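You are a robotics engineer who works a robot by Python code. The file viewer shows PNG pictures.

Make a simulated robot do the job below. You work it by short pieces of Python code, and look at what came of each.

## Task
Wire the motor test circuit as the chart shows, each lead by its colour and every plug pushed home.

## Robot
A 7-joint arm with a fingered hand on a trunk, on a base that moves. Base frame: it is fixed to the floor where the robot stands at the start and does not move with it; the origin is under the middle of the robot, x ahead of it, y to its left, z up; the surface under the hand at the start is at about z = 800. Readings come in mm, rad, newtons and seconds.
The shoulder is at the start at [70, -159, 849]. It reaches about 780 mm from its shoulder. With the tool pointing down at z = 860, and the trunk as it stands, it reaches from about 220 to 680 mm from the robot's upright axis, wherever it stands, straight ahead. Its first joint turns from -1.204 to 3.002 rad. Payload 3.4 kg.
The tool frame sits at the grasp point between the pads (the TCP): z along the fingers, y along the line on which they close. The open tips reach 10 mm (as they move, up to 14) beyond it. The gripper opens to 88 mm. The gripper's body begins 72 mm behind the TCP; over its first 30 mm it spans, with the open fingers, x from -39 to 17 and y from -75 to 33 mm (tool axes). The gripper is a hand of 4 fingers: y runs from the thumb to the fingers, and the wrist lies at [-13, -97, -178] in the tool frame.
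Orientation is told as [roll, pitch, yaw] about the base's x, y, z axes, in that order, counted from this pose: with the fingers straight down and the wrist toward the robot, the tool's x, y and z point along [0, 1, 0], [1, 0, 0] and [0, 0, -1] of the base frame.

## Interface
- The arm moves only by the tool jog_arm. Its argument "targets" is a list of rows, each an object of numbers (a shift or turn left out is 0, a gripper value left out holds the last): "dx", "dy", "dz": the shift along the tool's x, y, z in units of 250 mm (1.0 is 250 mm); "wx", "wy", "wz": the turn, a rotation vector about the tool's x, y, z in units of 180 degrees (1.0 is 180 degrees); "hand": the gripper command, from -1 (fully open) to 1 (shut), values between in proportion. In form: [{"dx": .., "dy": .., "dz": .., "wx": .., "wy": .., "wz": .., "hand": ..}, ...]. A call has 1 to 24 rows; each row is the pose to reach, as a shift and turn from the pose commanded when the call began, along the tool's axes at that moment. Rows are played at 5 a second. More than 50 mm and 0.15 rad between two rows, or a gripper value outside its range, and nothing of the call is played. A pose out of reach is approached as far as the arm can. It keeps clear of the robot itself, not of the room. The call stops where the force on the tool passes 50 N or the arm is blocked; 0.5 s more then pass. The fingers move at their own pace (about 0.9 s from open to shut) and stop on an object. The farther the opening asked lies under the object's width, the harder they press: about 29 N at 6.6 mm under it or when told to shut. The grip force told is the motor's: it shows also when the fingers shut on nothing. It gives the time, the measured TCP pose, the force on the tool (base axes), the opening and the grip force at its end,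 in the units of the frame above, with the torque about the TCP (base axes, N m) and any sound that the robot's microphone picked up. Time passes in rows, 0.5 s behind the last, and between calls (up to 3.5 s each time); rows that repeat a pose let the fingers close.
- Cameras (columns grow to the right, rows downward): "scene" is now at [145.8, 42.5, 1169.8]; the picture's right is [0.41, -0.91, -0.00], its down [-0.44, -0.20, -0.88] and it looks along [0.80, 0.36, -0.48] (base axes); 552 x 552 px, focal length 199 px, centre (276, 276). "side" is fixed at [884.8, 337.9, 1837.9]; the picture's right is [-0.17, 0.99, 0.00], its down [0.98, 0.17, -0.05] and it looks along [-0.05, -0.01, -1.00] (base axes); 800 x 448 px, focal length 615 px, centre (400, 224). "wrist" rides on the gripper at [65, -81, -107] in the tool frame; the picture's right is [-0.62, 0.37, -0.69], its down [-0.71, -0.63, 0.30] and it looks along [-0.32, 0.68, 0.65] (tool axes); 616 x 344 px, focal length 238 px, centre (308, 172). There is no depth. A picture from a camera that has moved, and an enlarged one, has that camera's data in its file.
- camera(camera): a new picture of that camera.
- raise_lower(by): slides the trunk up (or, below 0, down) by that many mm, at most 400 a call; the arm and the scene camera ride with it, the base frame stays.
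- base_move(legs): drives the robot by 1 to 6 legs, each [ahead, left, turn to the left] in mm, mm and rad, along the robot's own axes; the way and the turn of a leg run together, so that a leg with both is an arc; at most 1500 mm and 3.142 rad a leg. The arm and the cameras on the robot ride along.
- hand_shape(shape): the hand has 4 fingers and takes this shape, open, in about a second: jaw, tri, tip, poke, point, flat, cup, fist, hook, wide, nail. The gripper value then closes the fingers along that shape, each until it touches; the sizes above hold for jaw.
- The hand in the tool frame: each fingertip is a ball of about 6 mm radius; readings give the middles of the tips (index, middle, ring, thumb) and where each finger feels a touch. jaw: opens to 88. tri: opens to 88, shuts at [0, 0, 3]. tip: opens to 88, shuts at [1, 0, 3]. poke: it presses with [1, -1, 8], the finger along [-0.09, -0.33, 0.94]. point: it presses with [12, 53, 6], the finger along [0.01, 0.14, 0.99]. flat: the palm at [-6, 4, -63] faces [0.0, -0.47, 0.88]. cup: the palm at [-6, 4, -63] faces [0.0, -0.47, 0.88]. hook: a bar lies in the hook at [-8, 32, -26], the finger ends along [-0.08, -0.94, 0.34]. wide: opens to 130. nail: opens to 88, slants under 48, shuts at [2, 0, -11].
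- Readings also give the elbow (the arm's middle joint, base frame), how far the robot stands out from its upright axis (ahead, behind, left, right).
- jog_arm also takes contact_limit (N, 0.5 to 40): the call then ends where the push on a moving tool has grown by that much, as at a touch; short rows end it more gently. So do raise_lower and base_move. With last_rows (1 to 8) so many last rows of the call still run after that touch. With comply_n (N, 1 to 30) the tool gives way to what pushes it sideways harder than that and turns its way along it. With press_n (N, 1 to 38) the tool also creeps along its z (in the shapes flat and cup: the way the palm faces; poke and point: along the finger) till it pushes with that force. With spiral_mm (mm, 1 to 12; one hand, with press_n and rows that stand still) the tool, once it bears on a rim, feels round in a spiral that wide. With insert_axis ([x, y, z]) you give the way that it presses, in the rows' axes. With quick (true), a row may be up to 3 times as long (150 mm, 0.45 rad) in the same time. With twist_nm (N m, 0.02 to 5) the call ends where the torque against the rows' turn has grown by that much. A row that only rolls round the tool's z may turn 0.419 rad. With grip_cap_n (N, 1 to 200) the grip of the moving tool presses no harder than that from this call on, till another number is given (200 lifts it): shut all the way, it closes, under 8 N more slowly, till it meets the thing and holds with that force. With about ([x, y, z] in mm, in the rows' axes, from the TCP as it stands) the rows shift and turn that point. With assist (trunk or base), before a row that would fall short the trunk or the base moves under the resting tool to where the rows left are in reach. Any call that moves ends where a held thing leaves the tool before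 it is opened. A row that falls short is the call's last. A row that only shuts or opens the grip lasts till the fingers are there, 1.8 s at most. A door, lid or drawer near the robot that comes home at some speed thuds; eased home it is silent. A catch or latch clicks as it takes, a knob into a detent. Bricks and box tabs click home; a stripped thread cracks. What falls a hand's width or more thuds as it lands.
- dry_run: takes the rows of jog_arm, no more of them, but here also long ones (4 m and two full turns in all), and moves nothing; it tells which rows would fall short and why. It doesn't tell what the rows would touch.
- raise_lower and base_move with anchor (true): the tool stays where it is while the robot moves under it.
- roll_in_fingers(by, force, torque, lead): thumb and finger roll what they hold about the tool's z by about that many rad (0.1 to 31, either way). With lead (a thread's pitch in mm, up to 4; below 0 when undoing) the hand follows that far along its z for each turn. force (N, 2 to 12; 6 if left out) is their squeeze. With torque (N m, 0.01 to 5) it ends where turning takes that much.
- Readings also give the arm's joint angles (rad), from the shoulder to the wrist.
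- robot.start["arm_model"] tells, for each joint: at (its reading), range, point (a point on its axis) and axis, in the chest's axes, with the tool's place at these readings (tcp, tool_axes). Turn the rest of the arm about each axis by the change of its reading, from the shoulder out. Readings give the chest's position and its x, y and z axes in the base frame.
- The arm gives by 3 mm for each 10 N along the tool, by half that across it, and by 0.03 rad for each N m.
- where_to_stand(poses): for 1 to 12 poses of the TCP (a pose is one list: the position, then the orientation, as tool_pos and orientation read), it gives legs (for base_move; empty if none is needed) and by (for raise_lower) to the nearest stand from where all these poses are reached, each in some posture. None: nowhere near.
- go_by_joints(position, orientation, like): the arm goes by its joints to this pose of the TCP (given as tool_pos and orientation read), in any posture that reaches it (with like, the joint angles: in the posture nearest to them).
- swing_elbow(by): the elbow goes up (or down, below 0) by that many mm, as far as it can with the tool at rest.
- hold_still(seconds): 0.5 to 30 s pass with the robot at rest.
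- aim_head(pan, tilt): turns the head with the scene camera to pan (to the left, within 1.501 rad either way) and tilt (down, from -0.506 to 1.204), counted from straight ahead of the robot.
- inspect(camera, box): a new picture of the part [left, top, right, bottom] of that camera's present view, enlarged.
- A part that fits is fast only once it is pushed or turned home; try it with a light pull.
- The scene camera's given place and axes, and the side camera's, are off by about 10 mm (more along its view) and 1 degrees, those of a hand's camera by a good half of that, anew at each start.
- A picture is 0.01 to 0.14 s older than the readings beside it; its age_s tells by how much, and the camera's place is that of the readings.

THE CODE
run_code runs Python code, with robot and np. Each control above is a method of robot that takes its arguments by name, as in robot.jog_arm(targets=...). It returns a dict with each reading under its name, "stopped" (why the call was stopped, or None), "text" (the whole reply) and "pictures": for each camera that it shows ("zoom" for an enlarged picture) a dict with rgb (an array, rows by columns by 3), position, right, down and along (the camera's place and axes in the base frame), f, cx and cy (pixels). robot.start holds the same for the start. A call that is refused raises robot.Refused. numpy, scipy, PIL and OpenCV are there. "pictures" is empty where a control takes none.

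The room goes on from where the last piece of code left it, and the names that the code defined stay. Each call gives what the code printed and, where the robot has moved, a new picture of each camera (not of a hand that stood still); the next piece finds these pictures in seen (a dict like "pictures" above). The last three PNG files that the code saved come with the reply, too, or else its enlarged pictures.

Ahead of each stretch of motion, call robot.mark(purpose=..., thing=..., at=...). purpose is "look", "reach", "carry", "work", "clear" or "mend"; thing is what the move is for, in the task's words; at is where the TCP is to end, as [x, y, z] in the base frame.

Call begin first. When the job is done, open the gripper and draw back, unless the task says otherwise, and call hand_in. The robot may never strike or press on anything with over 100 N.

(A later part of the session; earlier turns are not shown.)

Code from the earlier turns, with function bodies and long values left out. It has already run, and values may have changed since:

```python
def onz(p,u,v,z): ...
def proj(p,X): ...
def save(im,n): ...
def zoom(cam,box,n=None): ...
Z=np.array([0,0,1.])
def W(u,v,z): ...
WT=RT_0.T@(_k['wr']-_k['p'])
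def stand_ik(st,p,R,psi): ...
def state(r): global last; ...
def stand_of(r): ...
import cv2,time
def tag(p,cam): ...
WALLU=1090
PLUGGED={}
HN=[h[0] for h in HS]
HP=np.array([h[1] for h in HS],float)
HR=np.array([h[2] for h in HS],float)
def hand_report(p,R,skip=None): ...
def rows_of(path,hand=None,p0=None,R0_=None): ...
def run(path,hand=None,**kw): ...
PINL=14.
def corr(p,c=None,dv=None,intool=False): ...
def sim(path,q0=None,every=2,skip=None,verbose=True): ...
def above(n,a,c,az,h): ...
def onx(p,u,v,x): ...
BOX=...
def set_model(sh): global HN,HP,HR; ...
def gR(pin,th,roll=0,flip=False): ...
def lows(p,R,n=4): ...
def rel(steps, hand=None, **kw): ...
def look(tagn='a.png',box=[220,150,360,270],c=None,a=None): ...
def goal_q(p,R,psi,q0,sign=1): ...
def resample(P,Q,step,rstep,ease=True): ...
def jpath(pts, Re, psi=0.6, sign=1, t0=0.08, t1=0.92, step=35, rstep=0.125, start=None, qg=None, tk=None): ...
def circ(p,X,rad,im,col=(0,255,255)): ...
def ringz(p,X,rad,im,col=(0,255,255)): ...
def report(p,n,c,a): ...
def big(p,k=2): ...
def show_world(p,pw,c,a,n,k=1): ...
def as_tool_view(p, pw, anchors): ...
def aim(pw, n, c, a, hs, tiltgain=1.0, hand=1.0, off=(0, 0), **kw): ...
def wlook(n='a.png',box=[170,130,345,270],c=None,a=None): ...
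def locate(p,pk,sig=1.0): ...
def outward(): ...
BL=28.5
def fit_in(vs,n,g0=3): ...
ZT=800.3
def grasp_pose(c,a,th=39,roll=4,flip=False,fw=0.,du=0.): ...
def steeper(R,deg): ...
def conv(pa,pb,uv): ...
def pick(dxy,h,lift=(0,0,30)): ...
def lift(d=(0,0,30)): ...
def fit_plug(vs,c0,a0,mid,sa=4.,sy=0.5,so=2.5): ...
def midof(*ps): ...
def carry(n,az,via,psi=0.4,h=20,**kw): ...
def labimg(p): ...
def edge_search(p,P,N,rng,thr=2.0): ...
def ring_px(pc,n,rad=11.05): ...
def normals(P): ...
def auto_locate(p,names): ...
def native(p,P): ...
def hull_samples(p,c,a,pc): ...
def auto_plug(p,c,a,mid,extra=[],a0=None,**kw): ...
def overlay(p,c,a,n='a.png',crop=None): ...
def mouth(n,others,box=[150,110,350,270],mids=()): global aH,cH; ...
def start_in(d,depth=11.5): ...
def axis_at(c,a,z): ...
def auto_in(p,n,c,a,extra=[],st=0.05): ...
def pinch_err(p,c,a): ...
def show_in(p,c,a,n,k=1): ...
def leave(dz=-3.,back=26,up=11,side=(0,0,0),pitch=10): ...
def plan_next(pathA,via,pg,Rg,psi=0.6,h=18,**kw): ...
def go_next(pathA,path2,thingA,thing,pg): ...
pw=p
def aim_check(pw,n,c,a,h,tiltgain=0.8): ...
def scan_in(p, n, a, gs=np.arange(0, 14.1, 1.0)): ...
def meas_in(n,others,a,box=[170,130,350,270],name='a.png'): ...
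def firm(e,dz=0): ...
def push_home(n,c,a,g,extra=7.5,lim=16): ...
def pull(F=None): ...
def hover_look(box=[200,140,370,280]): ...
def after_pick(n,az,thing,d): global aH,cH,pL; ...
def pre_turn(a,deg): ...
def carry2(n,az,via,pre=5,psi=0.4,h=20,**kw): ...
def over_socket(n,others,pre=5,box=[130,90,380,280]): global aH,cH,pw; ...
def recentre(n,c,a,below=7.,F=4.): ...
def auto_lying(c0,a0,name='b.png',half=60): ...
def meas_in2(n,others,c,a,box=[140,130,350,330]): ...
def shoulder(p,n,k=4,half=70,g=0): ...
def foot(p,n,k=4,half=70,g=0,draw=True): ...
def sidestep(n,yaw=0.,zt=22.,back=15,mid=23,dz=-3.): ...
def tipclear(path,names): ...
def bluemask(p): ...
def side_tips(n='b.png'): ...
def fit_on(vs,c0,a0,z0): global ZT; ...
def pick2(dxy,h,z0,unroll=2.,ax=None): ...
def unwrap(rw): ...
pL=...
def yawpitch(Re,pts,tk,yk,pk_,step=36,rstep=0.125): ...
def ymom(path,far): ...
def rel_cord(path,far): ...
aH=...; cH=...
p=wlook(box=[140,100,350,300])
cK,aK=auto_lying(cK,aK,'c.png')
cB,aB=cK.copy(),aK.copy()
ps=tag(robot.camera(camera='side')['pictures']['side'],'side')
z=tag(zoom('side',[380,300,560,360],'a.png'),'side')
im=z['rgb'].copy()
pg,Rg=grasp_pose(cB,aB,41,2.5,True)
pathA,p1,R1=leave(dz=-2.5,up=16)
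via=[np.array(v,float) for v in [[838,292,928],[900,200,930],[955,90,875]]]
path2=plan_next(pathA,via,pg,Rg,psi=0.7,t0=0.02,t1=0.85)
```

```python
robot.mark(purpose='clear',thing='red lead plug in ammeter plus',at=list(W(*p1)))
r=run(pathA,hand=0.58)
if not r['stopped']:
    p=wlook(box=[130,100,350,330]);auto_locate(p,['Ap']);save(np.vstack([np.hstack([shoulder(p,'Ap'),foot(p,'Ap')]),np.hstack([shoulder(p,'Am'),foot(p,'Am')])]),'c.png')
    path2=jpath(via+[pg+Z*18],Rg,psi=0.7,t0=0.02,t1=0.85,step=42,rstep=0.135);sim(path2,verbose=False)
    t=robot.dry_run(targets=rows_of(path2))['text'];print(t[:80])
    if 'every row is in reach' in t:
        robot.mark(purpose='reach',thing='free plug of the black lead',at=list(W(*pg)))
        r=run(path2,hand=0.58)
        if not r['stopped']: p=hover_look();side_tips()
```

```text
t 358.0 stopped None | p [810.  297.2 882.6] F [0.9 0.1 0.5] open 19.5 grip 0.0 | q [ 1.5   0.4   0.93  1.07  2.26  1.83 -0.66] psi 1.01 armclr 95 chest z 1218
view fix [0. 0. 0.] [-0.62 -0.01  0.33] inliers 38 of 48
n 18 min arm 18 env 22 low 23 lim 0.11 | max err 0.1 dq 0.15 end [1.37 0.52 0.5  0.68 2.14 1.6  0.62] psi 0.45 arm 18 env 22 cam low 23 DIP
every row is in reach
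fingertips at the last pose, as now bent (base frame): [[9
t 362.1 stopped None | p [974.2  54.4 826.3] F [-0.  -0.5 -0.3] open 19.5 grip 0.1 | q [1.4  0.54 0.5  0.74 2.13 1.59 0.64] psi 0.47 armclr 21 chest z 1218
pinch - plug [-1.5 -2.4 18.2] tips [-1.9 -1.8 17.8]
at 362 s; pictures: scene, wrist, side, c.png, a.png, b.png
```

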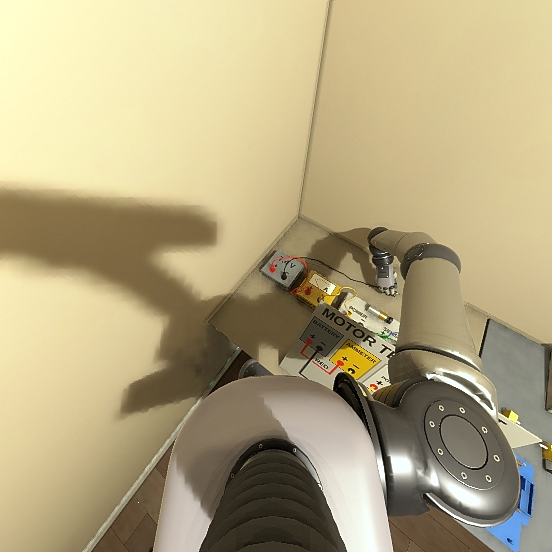

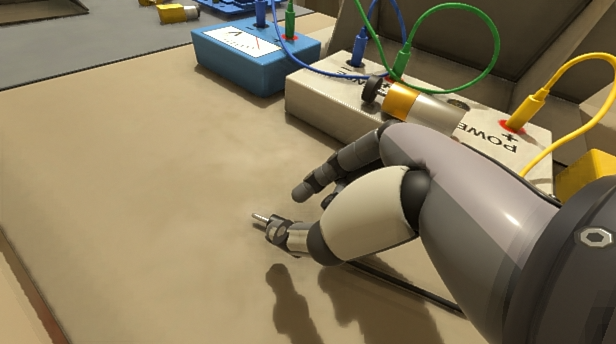

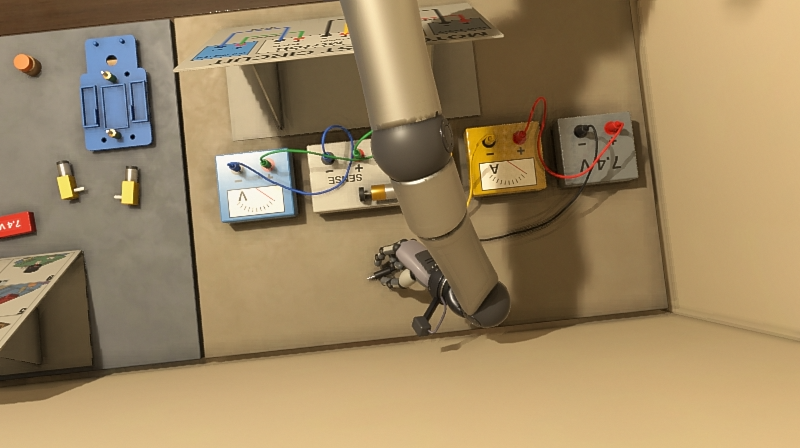

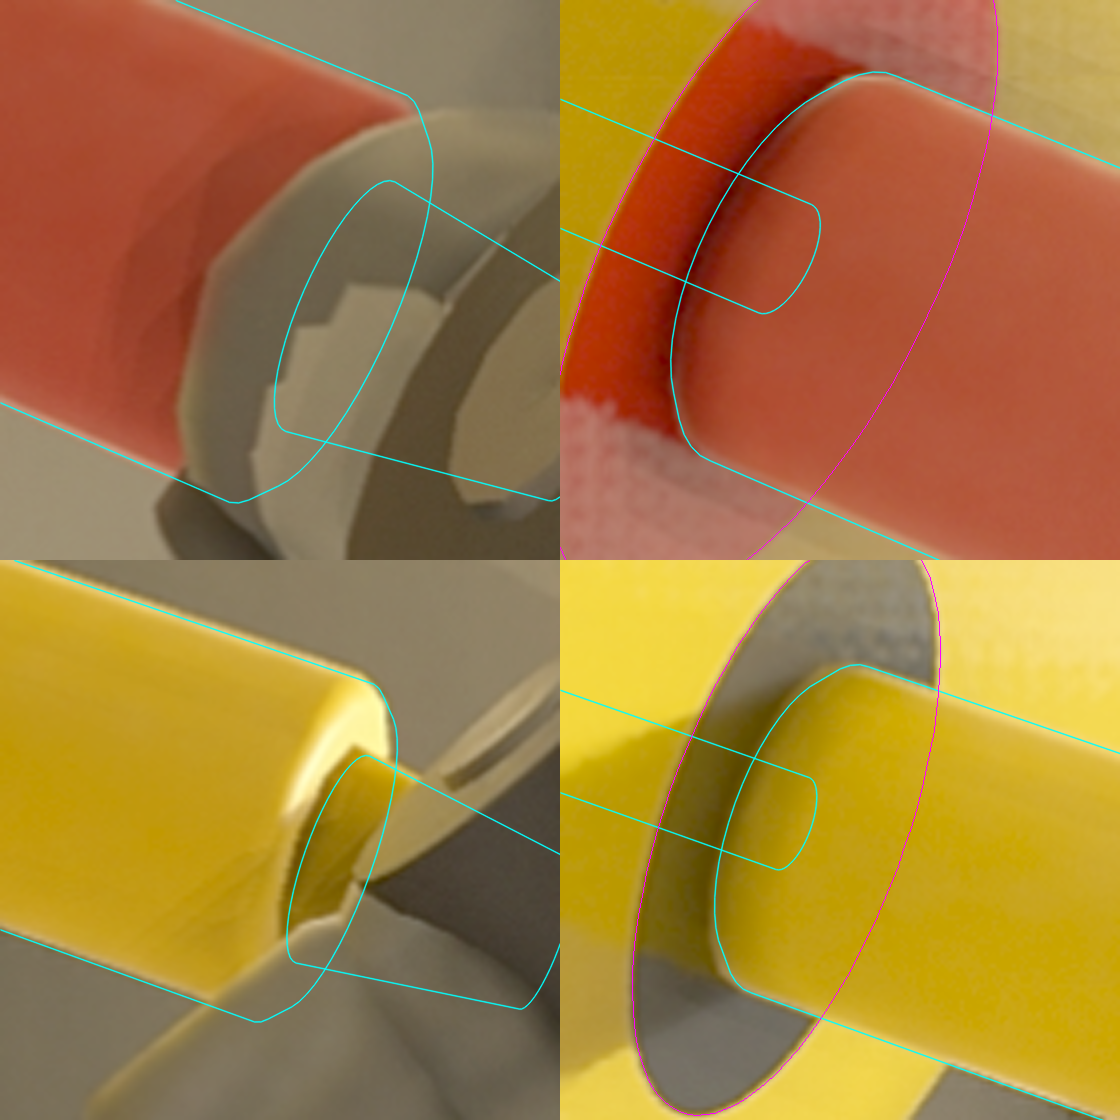

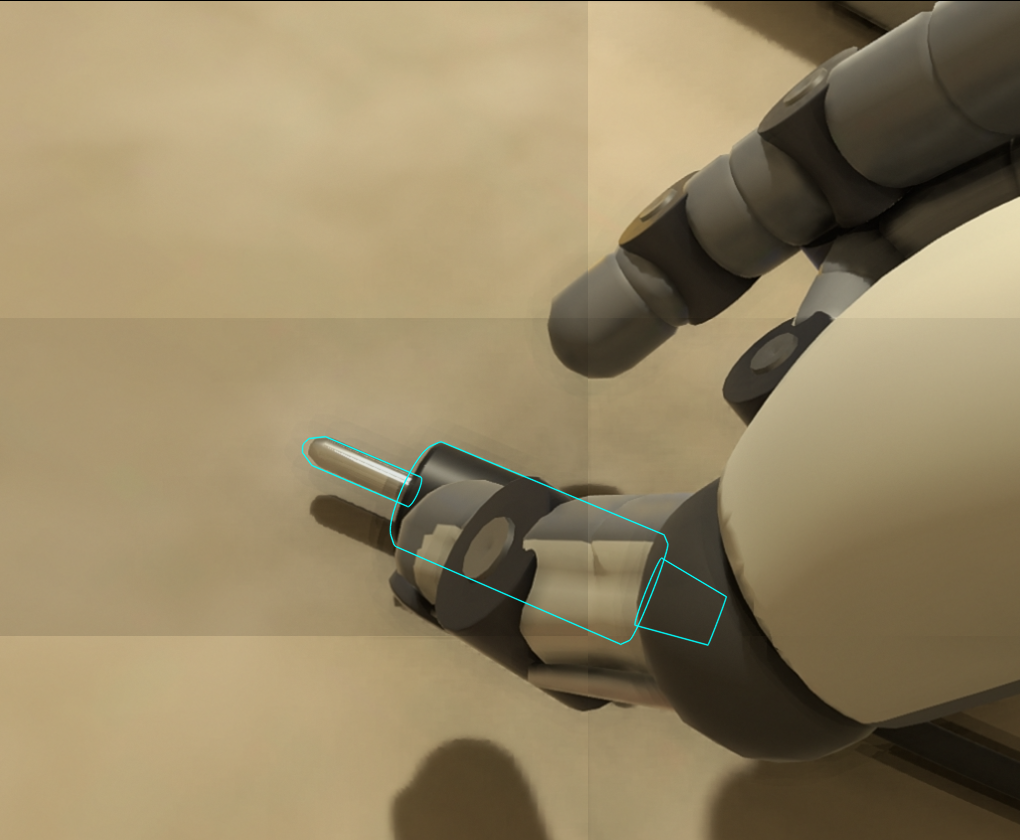

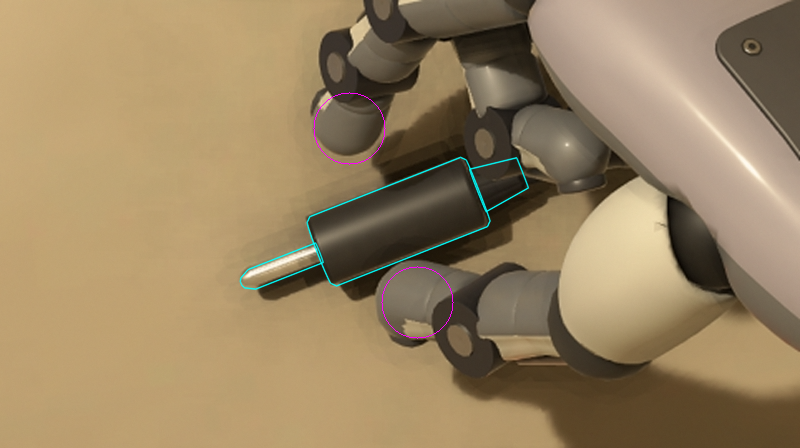

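```python
ok=pick2((2.0,1.8),18.0,ZT,unroll=1.5);print(ok)
p=look(box=[200,140,370,280]);side_tips()
```

```text
t 364.5 stopped stopped in row 10: the force on the tool changed by as much as was asked; the commanded pose now lies on the row's line, as far along as the tool got | p [975.9  57.9 811. ] F [ 0.1 -0.3  1.6] open 15.7 grip 0.1 | q [1.25 0.46 0.54 0.49 2.16 1.65 0.54] psi 0.43 armclr 16 chest z 1218
    touch : [[-3.4, 16.9, 10.0], None, None, None]
    stopped in row 10 : the force on the tool changed by as much as was asked; the commanded pose now lies on the row's line, as far along as the tool got
[[961.6  51.2 808.2]
 [991.8  60.  809.2]]
t 365.9 stopped None | p [976.3  57.1 810.5] F [-0.6  0.3  4.3] open 6.2 grip 4.8 | q [1.24 0.45 0.54 0.46 2.16 1.66 0.53] psi 0.43 armclr 15 chest z 1218
    mean force : [-1.11, -0.61, 4.11]
    touch : [[-0.9, 6.1, 5.9], None, None, [-2.5, -9.4, 5.2]]
   tips [0.9, 7.4, 3.6] [-0.4, -11.9, 2.5] [[969.9, 52.3, 808.2], [988.1, 58.9, 808.6]]
True
at 366 s; pictures: scene, wrist, side, a.png, b.png
```

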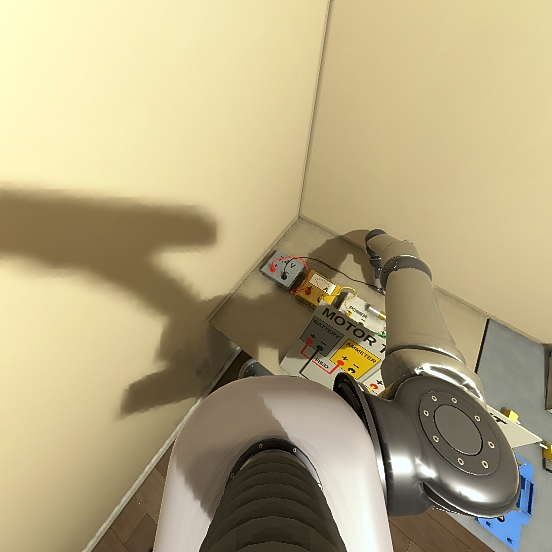

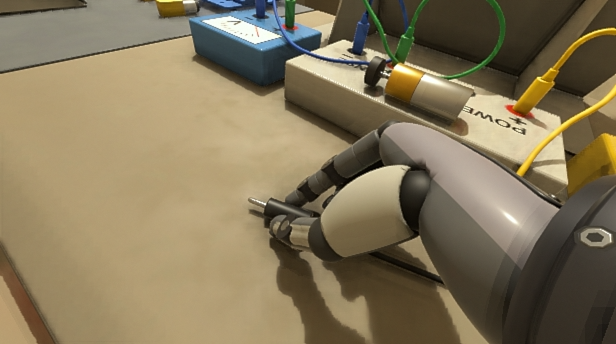

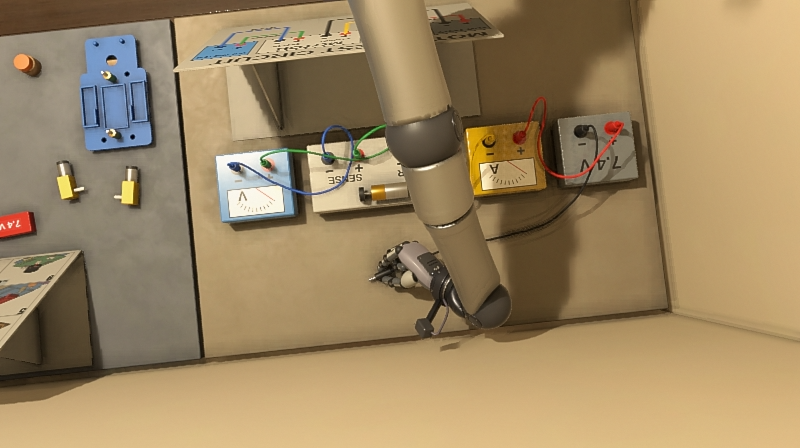

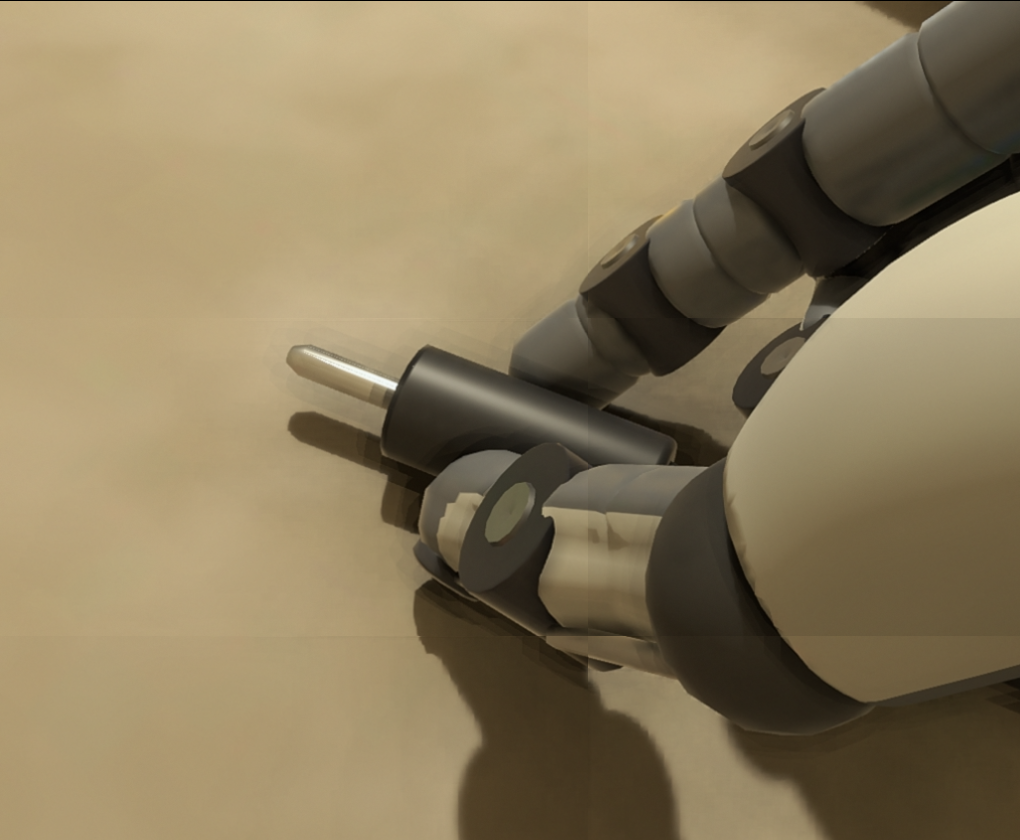

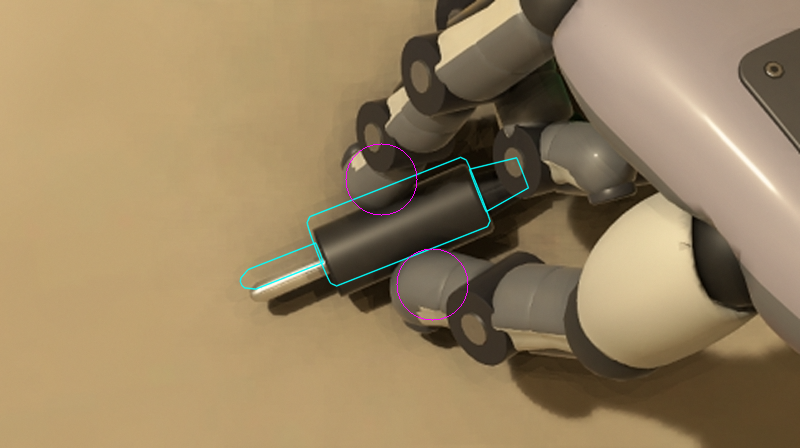

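```python
after_pick('Pm',40,'free plug of the black lead to motor power minus',(-5,3,30))
z=robot.inspect(camera='side',box=[300,90,660,300])['pictures']['zoom'];save(z['rgb'],'b.png')
```

```text
t 367.5 stopped None | p [971.2  59.4 838.8] F [-0.1 -0.3 -0.8] open 6.1 grip 2.6 | q [1.44 0.54 0.51 0.78 2.12 1.62 0.65] psi 0.49 armclr 20 chest z 1218
    touch : [[1.3, 4.0, 4.2], None, None, [0.5, -7.2, 3.1]]
   tips [1.4, 9.1, 4.3] [-0.5, -11.7, 3.1] [[963.4, 53.3, 836.3], [983.0, 60.8, 836.3]]
c [-1.54 -0.    4.87] a [ 0.758 -0.021  0.652] tip [19.87 -0.59 23.29] sd [0.43 0.79 1.11] [1.1 0.8] rms 0.89 change 2.7 deg out,y,along [ 2.2  1.3 -0.8]
at 367 s; pictures: scene, wrist, side, a.png, b.png
```

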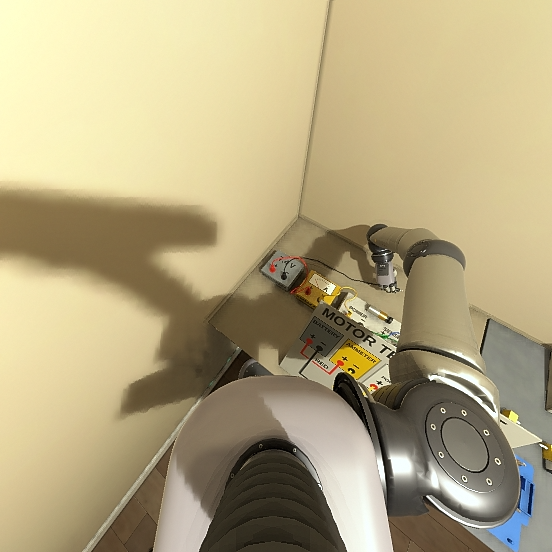

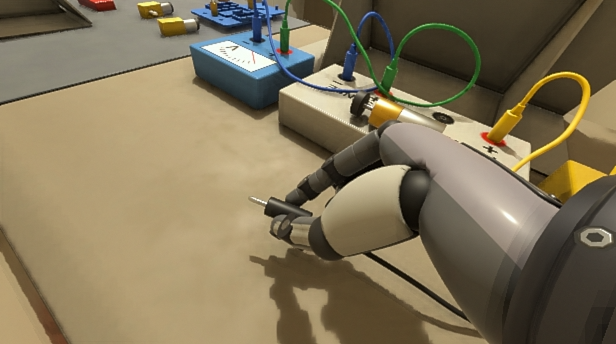

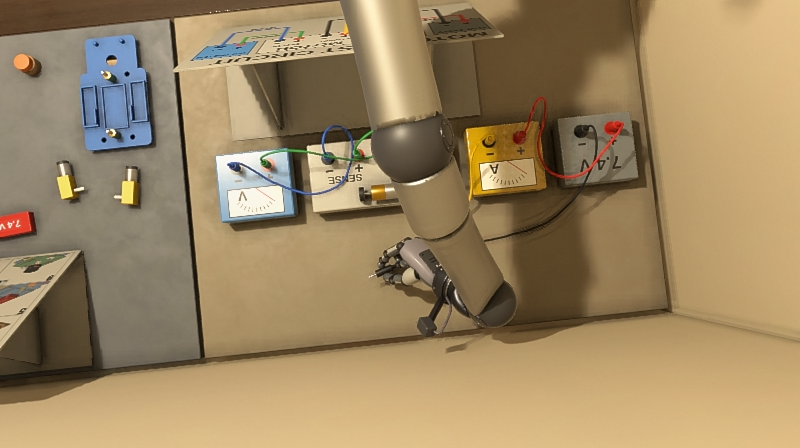

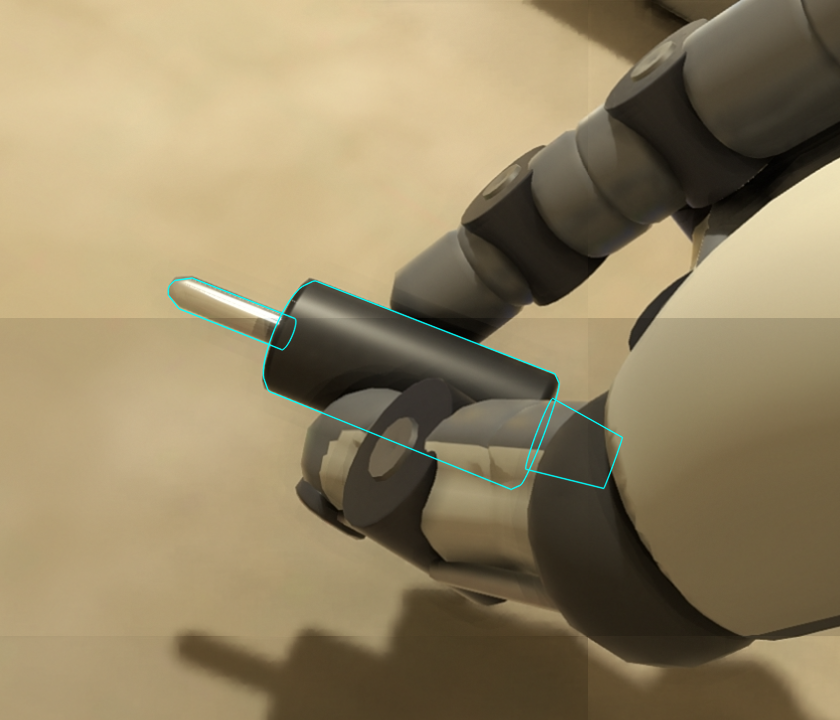

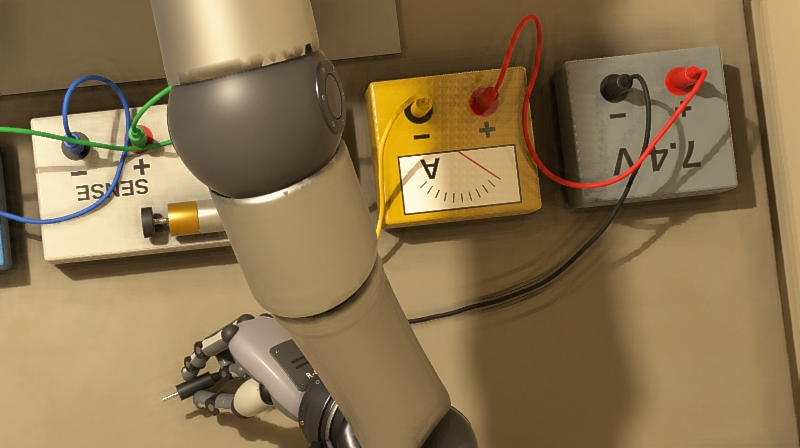

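```python
aP=pre_turn(aH,5)
for az in (15,22,28,34,40,46):
    pe,Re=above('Pm',aP,cH,az,-14)
    print('az',az,'env %d %s'%hand_report(pe,Re)[:2],[(n,float(x)) for n,x in lows(pe,Re,5)],'cam',(pe+Re@np.array([65,-81,-107.])).round(0))
    for psi in (0.4,0.7,1.0):
        print('      ',psi,[(q.round(2).tolist(),int(c)) for q,c in stand_ik(stand_of(last),pe,Re,psi) if q[5]>0])
print(BOX)
pe,Re=above('Pm',aP,cH,30,-14)
for n,x,rr in zip(HN,HP@Re.T+pe,HR): print(n,x.round(0),rr)
z=robot.inspect(camera='wrist',box=[330,10,610,170])['pictures']['zoom'];save(z['rgb'],'a.png')
```

```text
az 15 env 99 thIP [('thMCP', 3.6), ('palm4', 10.6), ('thpp', 10.9), ('thenar', 11.2), ('DIP', 11.7)] cam [932. 133. 864.]
       0.4 [([1.73, 0.72, 0.23, 1.42, 2.6, 1.51, -0.98], 100)]
       0.7 [([1.63, 0.9, 0.54, 1.42, 2.36, 1.63, -0.83], 100)]
       1.0 [([1.38, 1.05, 0.96, 1.42, 2.15, 1.77, -0.71], 90)]
az 22 env 96 thIP [('thMCP', 7.8), ('iMCP', 9.9), ('palm4', 10.6), ('DIP', 11.7), ('thIP', 14.1)] cam [927. 151. 864.]
       0.4 [([1.73, 0.67, 0.24, 1.43, 2.53, 1.51, -1.01], 106)]
       0.7 [([1.63, 0.85, 0.53, 1.43, 2.3, 1.64, -0.86], 106)]
       1.0 [([1.4, 1.0, 0.94, 1.43, 2.09, 1.79, -0.75], 91)]
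az 28 env 93 thIP [('iMCP', 8.2), ('palm4', 10.6), ('DIP', 11.7), ('thMCP', 12.1), ('thIP', 14.1)] cam [922. 166. 864.]
       0.4 [([1.73, 0.63, 0.24, 1.45, 2.48, 1.51, -1.02], 113)]
       0.7 [([1.63, 0.81, 0.53, 1.45, 2.25, 1.64, -0.89], 109)]
       1.0 [([1.42, 0.97, 0.92, 1.45, 2.04, 1.81, -0.78], 92)]
az 34 env 90 thIP [('iMCP', 7.3), ('palm4', 10.6), ('DIP', 11.7), ('thIP', 14.1), ('palm2', 15.0)] cam [914. 180. 864.]
       0.4 [([1.73, 0.59, 0.25, 1.47, 2.42, 1.5, -1.04], 121)]
       0.7 [([1.64, 0.78, 0.53, 1.47, 2.2, 1.65, -0.91], 110)]
       1.0 [([1.43, 0.93, 0.9, 1.47, 1.99, 1.82, -0.81], 92)]
az 40 env 87 thIP [('iMCP', 7.0), ('palm4', 10.6), ('DIP', 11.7), ('thIP', 12.5), ('palm2', 15.2)] cam [905. 194. 864.]
       0.4 [([1.74, 0.55, 0.25, 1.5, 2.37, 1.49, -1.05], 122)]
       0.7 [([1.64, 0.74, 0.52, 1.5, 2.14, 1.64, -0.92], 111)]
       1.0 [([1.44, 0.9, 0.88, 1.5, 1.93, 1.82, -0.83], 93)]
az 46 env 84 thIP [('iMCP', 7.0), ('thIP', 9.9), ('palm4', 10.6), ('DIP', 11.7), ('PIP', 12.8)] cam [895. 206. 864.]
       0.4 [([1.74, 0.51, 0.25, 1.53, 2.31, 1.48, -1.06], 122)]
       0.7 [([1.65, 0.7, 0.52, 1.53, 2.09, 1.64, -0.94], 112)]
       1.0 [([1.46, 0.86, 0.87, 1.53, 1.88, 1.83, -0.86], 93)]
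[((757, -194, 800), (868, -77, 841.5)), ((757, -45, 800), (866, 183, 841.5)), ((757, 214, 800), (866, 333, 841.5)), ((757, 366, 800), (867, 484, 841.5)), ((833, 31, 840), (860, 110, 869))]
wrist [933. 188. 968.] 36.0
wrist2 [909. 169. 953.] 36.0
flange [884. 150. 937.] 35.0
palm1 [861. 127. 919.] 27.0
palm2 [845. 103. 910.] 26.0
palm3 [827.  88. 911.] 14.0
palm4 [840.  86. 894.] 14.0
mid [808.  79. 885.] 7.5
mid2 [804.  99. 879.] 7.0
ring [805.  82. 900.] 7.5
ring2 [801. 100. 894.] 7.0
midtip [815. 104. 885.] 6.0
ringtip [812. 107. 900.] 6.0
cam [927. 177. 865.] 18.0
stalk [917. 169. 894.] 9.0
camcable [940. 180. 885.] 10.0
thenar [844. 134. 894.] 15.0
thMCP [825. 130. 881.] 11.0
thpp [812. 128. 872.] 7.5
thIP [801. 126. 864.] 8.5
DIP [790.  79. 860.] 6.5
PIP [804.  69. 871.] 7.5
iMCP [828.  72. 885.] 9.0
at 367 s; pictures: a.png
```

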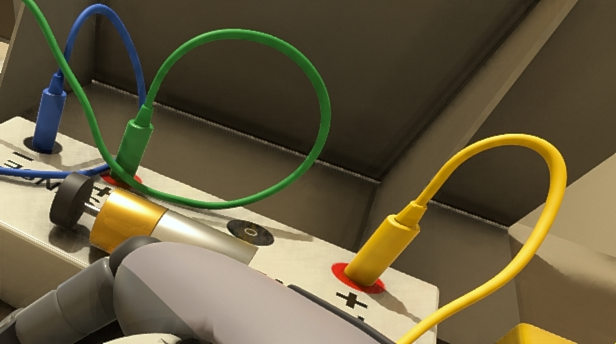

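```python
zw=tag(robot.inspect(camera='wrist',box=[330,10,610,170])['pictures']['zoom'],'wrist');zw['tool']=state(last)
im=zw['rgb'].astype(int);green=(im[...,1]>im[...,0]+25)&(im[...,1]>im[...,2]+25)
zc=corr(zw)
for px in [(372,132),(384,125),(396,124),(401.5,129),(399,140),(390,148),(380,152.5),(370,155)]:
    hits=[]
    for zz in np.arange(841,935,1.):
        X=onz(corr(ps),*px,zz);u_=proj(zc,X).round().astype(int)
        if 0<=u_[0]<616 and 0<=u_[1]<344 and green[u_[1],u_[0]]: hits.append(X.round(0).tolist())
    print(px,hits[::3])
```

```text
(372, 132) [[760.0, 64.0, 908.0], [760.0, 64.0, 911.0]]
(384, 125) [[750.0, 84.0, 903.0], [751.0, 84.0, 906.0]]
(396, 124) [[739.0, 103.0, 846.0], [740.0, 103.0, 849.0], [740.0, 103.0, 852.0], [747.0, 102.0, 888.0], [748.0, 102.0, 891.0]]
(401.5, 129) [[753.0, 110.0, 873.0]]
(399, 140) [[768.0, 105.0, 859.0], [768.0, 104.0, 862.0], [769.0, 104.0, 865.0], [773.0, 104.0, 891.0], [774.0, 104.0, 894.0]]
(390, 148) [[777.0, 89.0, 846.0], [777.0, 89.0, 849.0], [787.0, 89.0, 911.0]]
(380, 152.5) [[781.0, 72.0, 841.0], [782.0, 72.0, 844.0], [794.0, 73.0, 917.0]]
(370, 155) [[784.0, 55.0, 841.0], [795.0, 58.0, 914.0]]
at 367 s; pictures: 1811_zoom.png
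```

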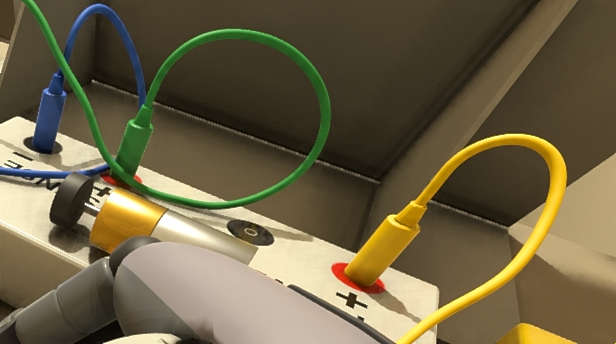

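```python
az=33;aP=pre_turn(aH,4)
pe,Re=above('Pm',aP,cH,az,20);print(pe)
pts=[np.array(x,float) for x in ([928,76,886],[864,100,924],[806,107,922])]+[pe]
path3=yawpitch(Re,pts,[.3,.6,.85,1],[.45,.88,1,1],[.08,.45,.93,1],step=30,rstep=0.12)
sim(path3,every=2);far=np.array([920,260,815.]);print(ymom(path3,far))
t=robot.dry_run(targets=rows_of(path3))['text'];print(t[:60],len(path3))
for pp,R in path3[8:]:
    print((pp+R@(cH+aH*(BL/2+PINL))).round(0),(pp+R@np.array([65,-81,-107.])).round(0))
```

```text
[786.699411   103.20896216 890.59195333]
yaw 72 pitch 94
0 [968.  61. 844.] [1.49 0.56 0.49 0.89 2.09 1.59 0.67] psi 0.50 arm 31 env 29 cam low 41 DIP lim 0.42 err 0.0 dq 0.00
2 [952.  67. 864.] [1.71 0.63 0.41 1.3  1.92 1.48 0.73] psi 0.55 arm 80 env 56 cam low 45 ring lim 0.53 err 0.1 dq 0.19
4 [933.  74. 882.] [1.88 0.68 0.35 1.6  1.77 1.41 0.73] psi 0.60 arm 126 env 82 cam low 36 ring lim 0.60 err 0.1 dq 0.14
6 [914.  82. 898.] [2.02 0.74 0.31 1.82 1.67 1.38 0.64] psi 0.66 arm 137 env 104 cam low 45 DIP lim 0.63 err 0.1 dq 0.10
8 [896.  90. 911.] [2.14 0.81 0.28 1.94 1.64 1.37 0.44] psi 0.72 arm 139 env 114 cam low 47 DIP lim 0.57 err 0.1 dq 0.11
10 [879.  96. 921.] [2.22 0.88 0.28 1.99 1.67 1.39 0.2 ] psi 0.79 arm 140 env 118 cam low 52 DIP lim 0.52 err 0.1 dq 0.13
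12 [860. 101. 924.] [ 2.23  0.92  0.3   1.97  1.77  1.44 -0.06] psi 0.83 arm 140 env 120 cam low 54 DIP lim 0.54 err 0.1 dq 0.13
14 [844. 103. 924.] [ 2.18  0.93  0.35  1.89  1.9   1.5  -0.3 ] psi 0.85 arm 139 env 118 cam low 53 DIP lim 0.51 err 0.1 dq 0.12
16 [829. 105. 923.] [ 2.08  0.92  0.4   1.79  2.02  1.58 -0.53] psi 0.83 arm 133 env 119 cam low 52 DIP lim 0.42 err 0.1 dq 0.11
18 [812. 107. 923.] [ 1.96  0.88  0.45  1.68  2.14  1.68 -0.73] psi 0.80 arm 118 env 122 wrist low 53 DIP lim 0.33 err 0.1 dq 0.10
20 [790. 104. 899.] [ 1.81  0.84  0.48  1.59  2.21  1.69 -0.85] psi 0.75 arm 120 env 104 thIP low 28 thIP lim 0.31 err 0.1 dq 0.08
21 [787. 103. 891.] [ 1.78  0.83  0.48  1.58  2.21  1.68 -0.85] psi 0.73 arm 122 env 100 thIP low 22 thIP lim 0.33 err 0.0 dq 0.03
n 22 min arm 31 env 29 low 22 lim 0.30 | max err 0.1 dq 0.22 end [ 1.78  0.83  0.48  1.58  2.21  1.68 -0.85] psi 0.73 arm 122 env 100 thIP low 22 thIP
[0.1, 0.14, 0.2, 0.26, 0.32, 0.39, 0.45, 0.51, 0.55, 0.56, 0.56, 0.51, 0.41, 0.27, 0.1, -0.09, -0.28, -0.45, -0.59, -0.7, -0.71, -0.7]
every row is in reach
fingertips at the last pose, as now be 22
[921.  79. 896.] [ 954.  151. 1034.]
[911.  85. 899.] [ 951.  155. 1037.]
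[901.  90. 901.] [ 949.  159. 1036.]
[890.  94. 901.] [ 948.  163. 1033.]
[878.  98. 899.] [ 947.  166. 1026.]
[867. 100. 897.] [ 948.  168. 1017.]
[856. 102. 896.] [ 948.  170. 1007.]
[845. 104. 894.] [948. 173. 995.]
[834. 105. 893.] [946. 176. 982.]
[823. 106. 892.] [943. 178. 969.]
[810. 107. 892.] [938. 180. 954.]
[793. 107. 886.] [926. 180. 933.]
[783. 105. 869.] [919. 178. 910.]
[780. 104. 861.] [916. 177. 901.]
at 367 s; pictures: scene, wrist, side
```

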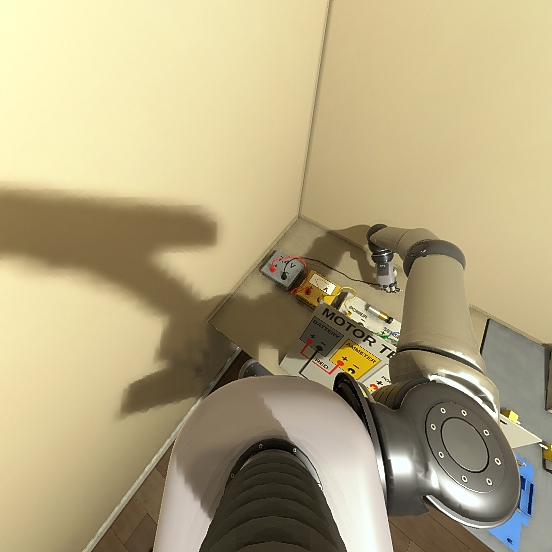

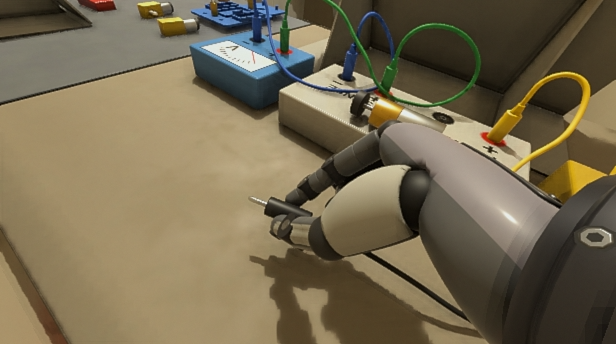

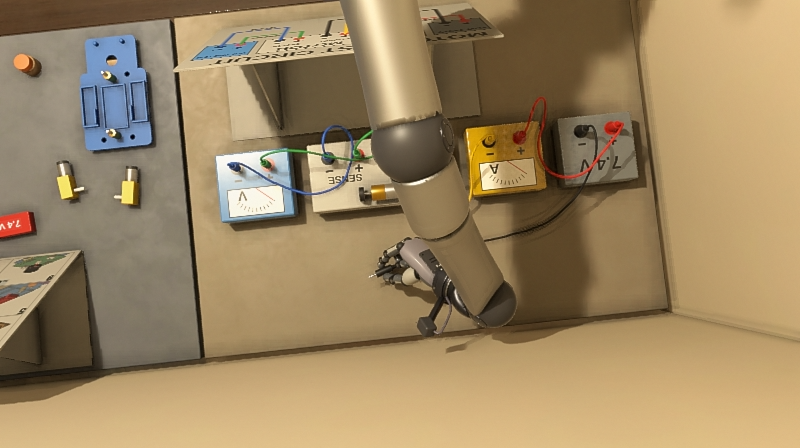

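```python
pts=[np.array(x,float) for x in ([928,82,892],[864,110,934],[806,110,928])]+[pe]
path3=yawpitch(Re,pts,[.3,.6,.85,1],[.45,.88,1,1],[.1,.5,.94,1],step=30,rstep=0.12)
sim(path3,verbose=False)
t=robot.dry_run(targets=rows_of(path3))['text'];print(t[:60],len(path3))
if 'every row is in reach' in t:
    r=run(path3,hand=1.0)
    d,ax=over_socket('Pm',[],5)
```

```text
yaw 72 pitch 94
n 22 min arm 31 env 29 low 22 lim 0.28 | max err 0.1 dq 0.22 end [ 1.77  0.84  0.5   1.58  2.2   1.68 -0.85] psi 0.75 arm 121 env 100 thIP low 22 thIP
every row is in reach
fingertips at the last pose, as now be 22
t 372.3 stopped None | p [786.3 103.7 889.8] F [-0.6  0.4  0.1] open 8.7 grip 2.9 | q [ 1.77  0.84  0.5   1.58  2.2   1.68 -0.85] psi 0.75 armclr 121 chest z 1218
    touch : [[0.9, 5.5, 4.2], None, None, [0.2, -6.9, 2.9]]
view fix [-0.    0.01 -0.  ] [-0.45  0.1   0.42] inliers 47 of 48
c [-1.2  -0.66  4.03] a [0.821 0.009 0.571] tip [22.   -0.4  20.15] sd [0.27 0.48 0.69] [1.  0.7] rms 0.60 change 1.9 deg out,y,along [ 1.5  0.7 -1.2]
pin tip - socket [ 1.52 -0.21 20.04] axis [ 0.032 -0.031 -0.999]
-9 [('iMCP', np.float64(11.2)), ('palm4', np.float64(14.6)), ('DIP', np.float64(15.8)), ('thIP', np.float64(16.1))]
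at 372 s; pictures: scene, wrist, side, a.png
```

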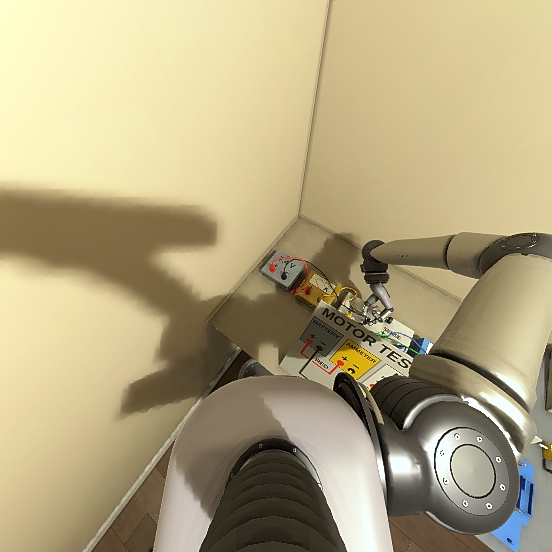

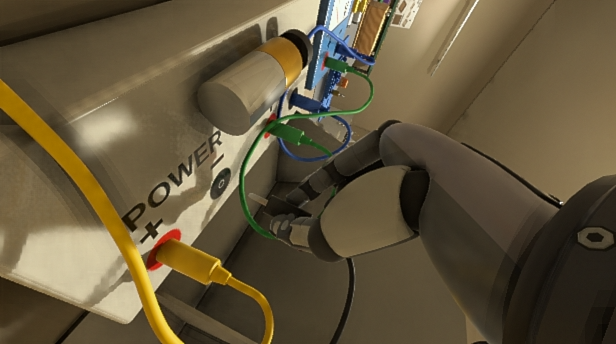

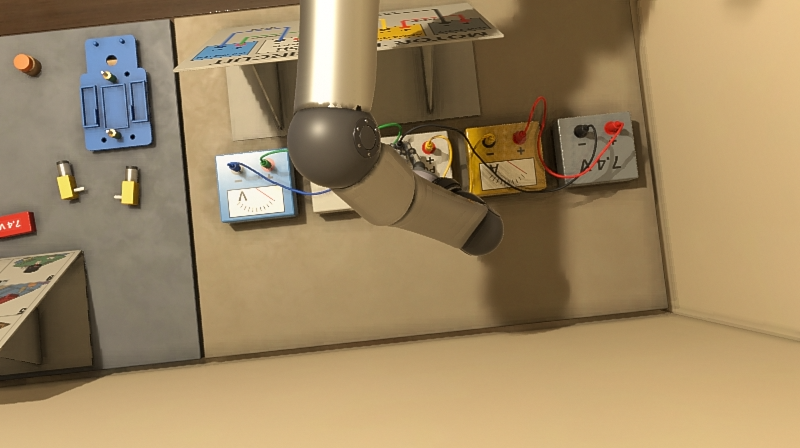

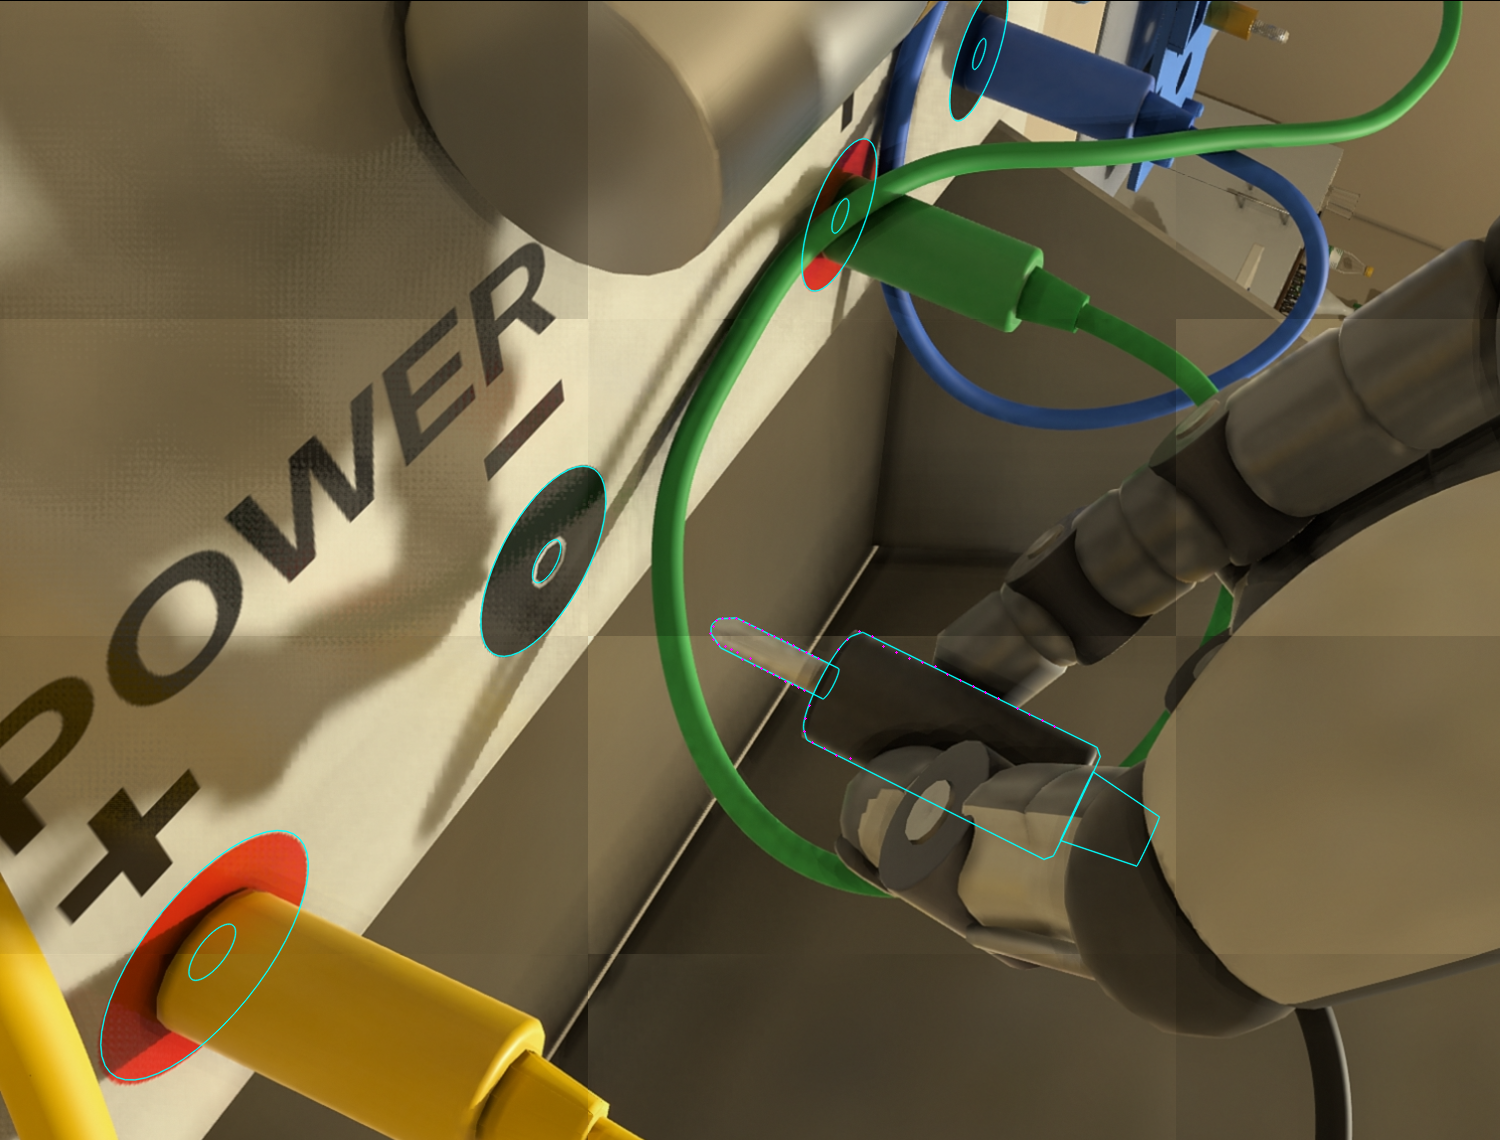

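```python
pN=wlook('c.png',box=[130,75,380,310]);auto_locate(pN,['Pm'])
imN=np.vstack([np.hstack([shoulder(pN,n),foot(pN,n)]) for n in ('Pp','Sp')]);save(imN,'b.png')
r=aim(pw,'Pm',cH,aH,[15.5,10.5,6,3.5,2.3],tiltgain=0.8)
p,d,ax=mouth('Pm',[],mids=(pL,pw))
```

```text
view fix [-0.    0.01 -0.  ] [-0.44  0.11  0.42] inliers 47 of 48
t 373.5 stopped None | p [786.5 104.8 873. ] F [ 0.3 -0.1  0.7] open 8.7 grip 3.4 | q [ 1.71  0.82  0.51  1.52  2.21  1.66 -0.9 ] psi 0.73 armclr 117 chest z 1218
    touch : [[0.9, 5.5, 4.6], None, None, [0.3, -7.4, 2.8]]
   tips [1.4, 9.1, 4.3] [0.4, -12.0, 2.1]
view fix [-0. -0.  0.] [-0.17 -0.41  0.47] inliers 42 of 48
c [-1.15 -0.7   4.03] a [0.818 0.007 0.575] tip [21.96 -0.52 20.27] sd [0.25 0.46 0.66] [0.8 0.5] rms 0.42 change 0.3 deg out,y,along [ 1.6  0.7 -1.2]
pin tip - socket [0.66 0.96 3.24] axis [ 0.005 -0.002 -1.   ]
at 373 s; pictures: scene, wrist, side, c.png, b.png, a.png
```

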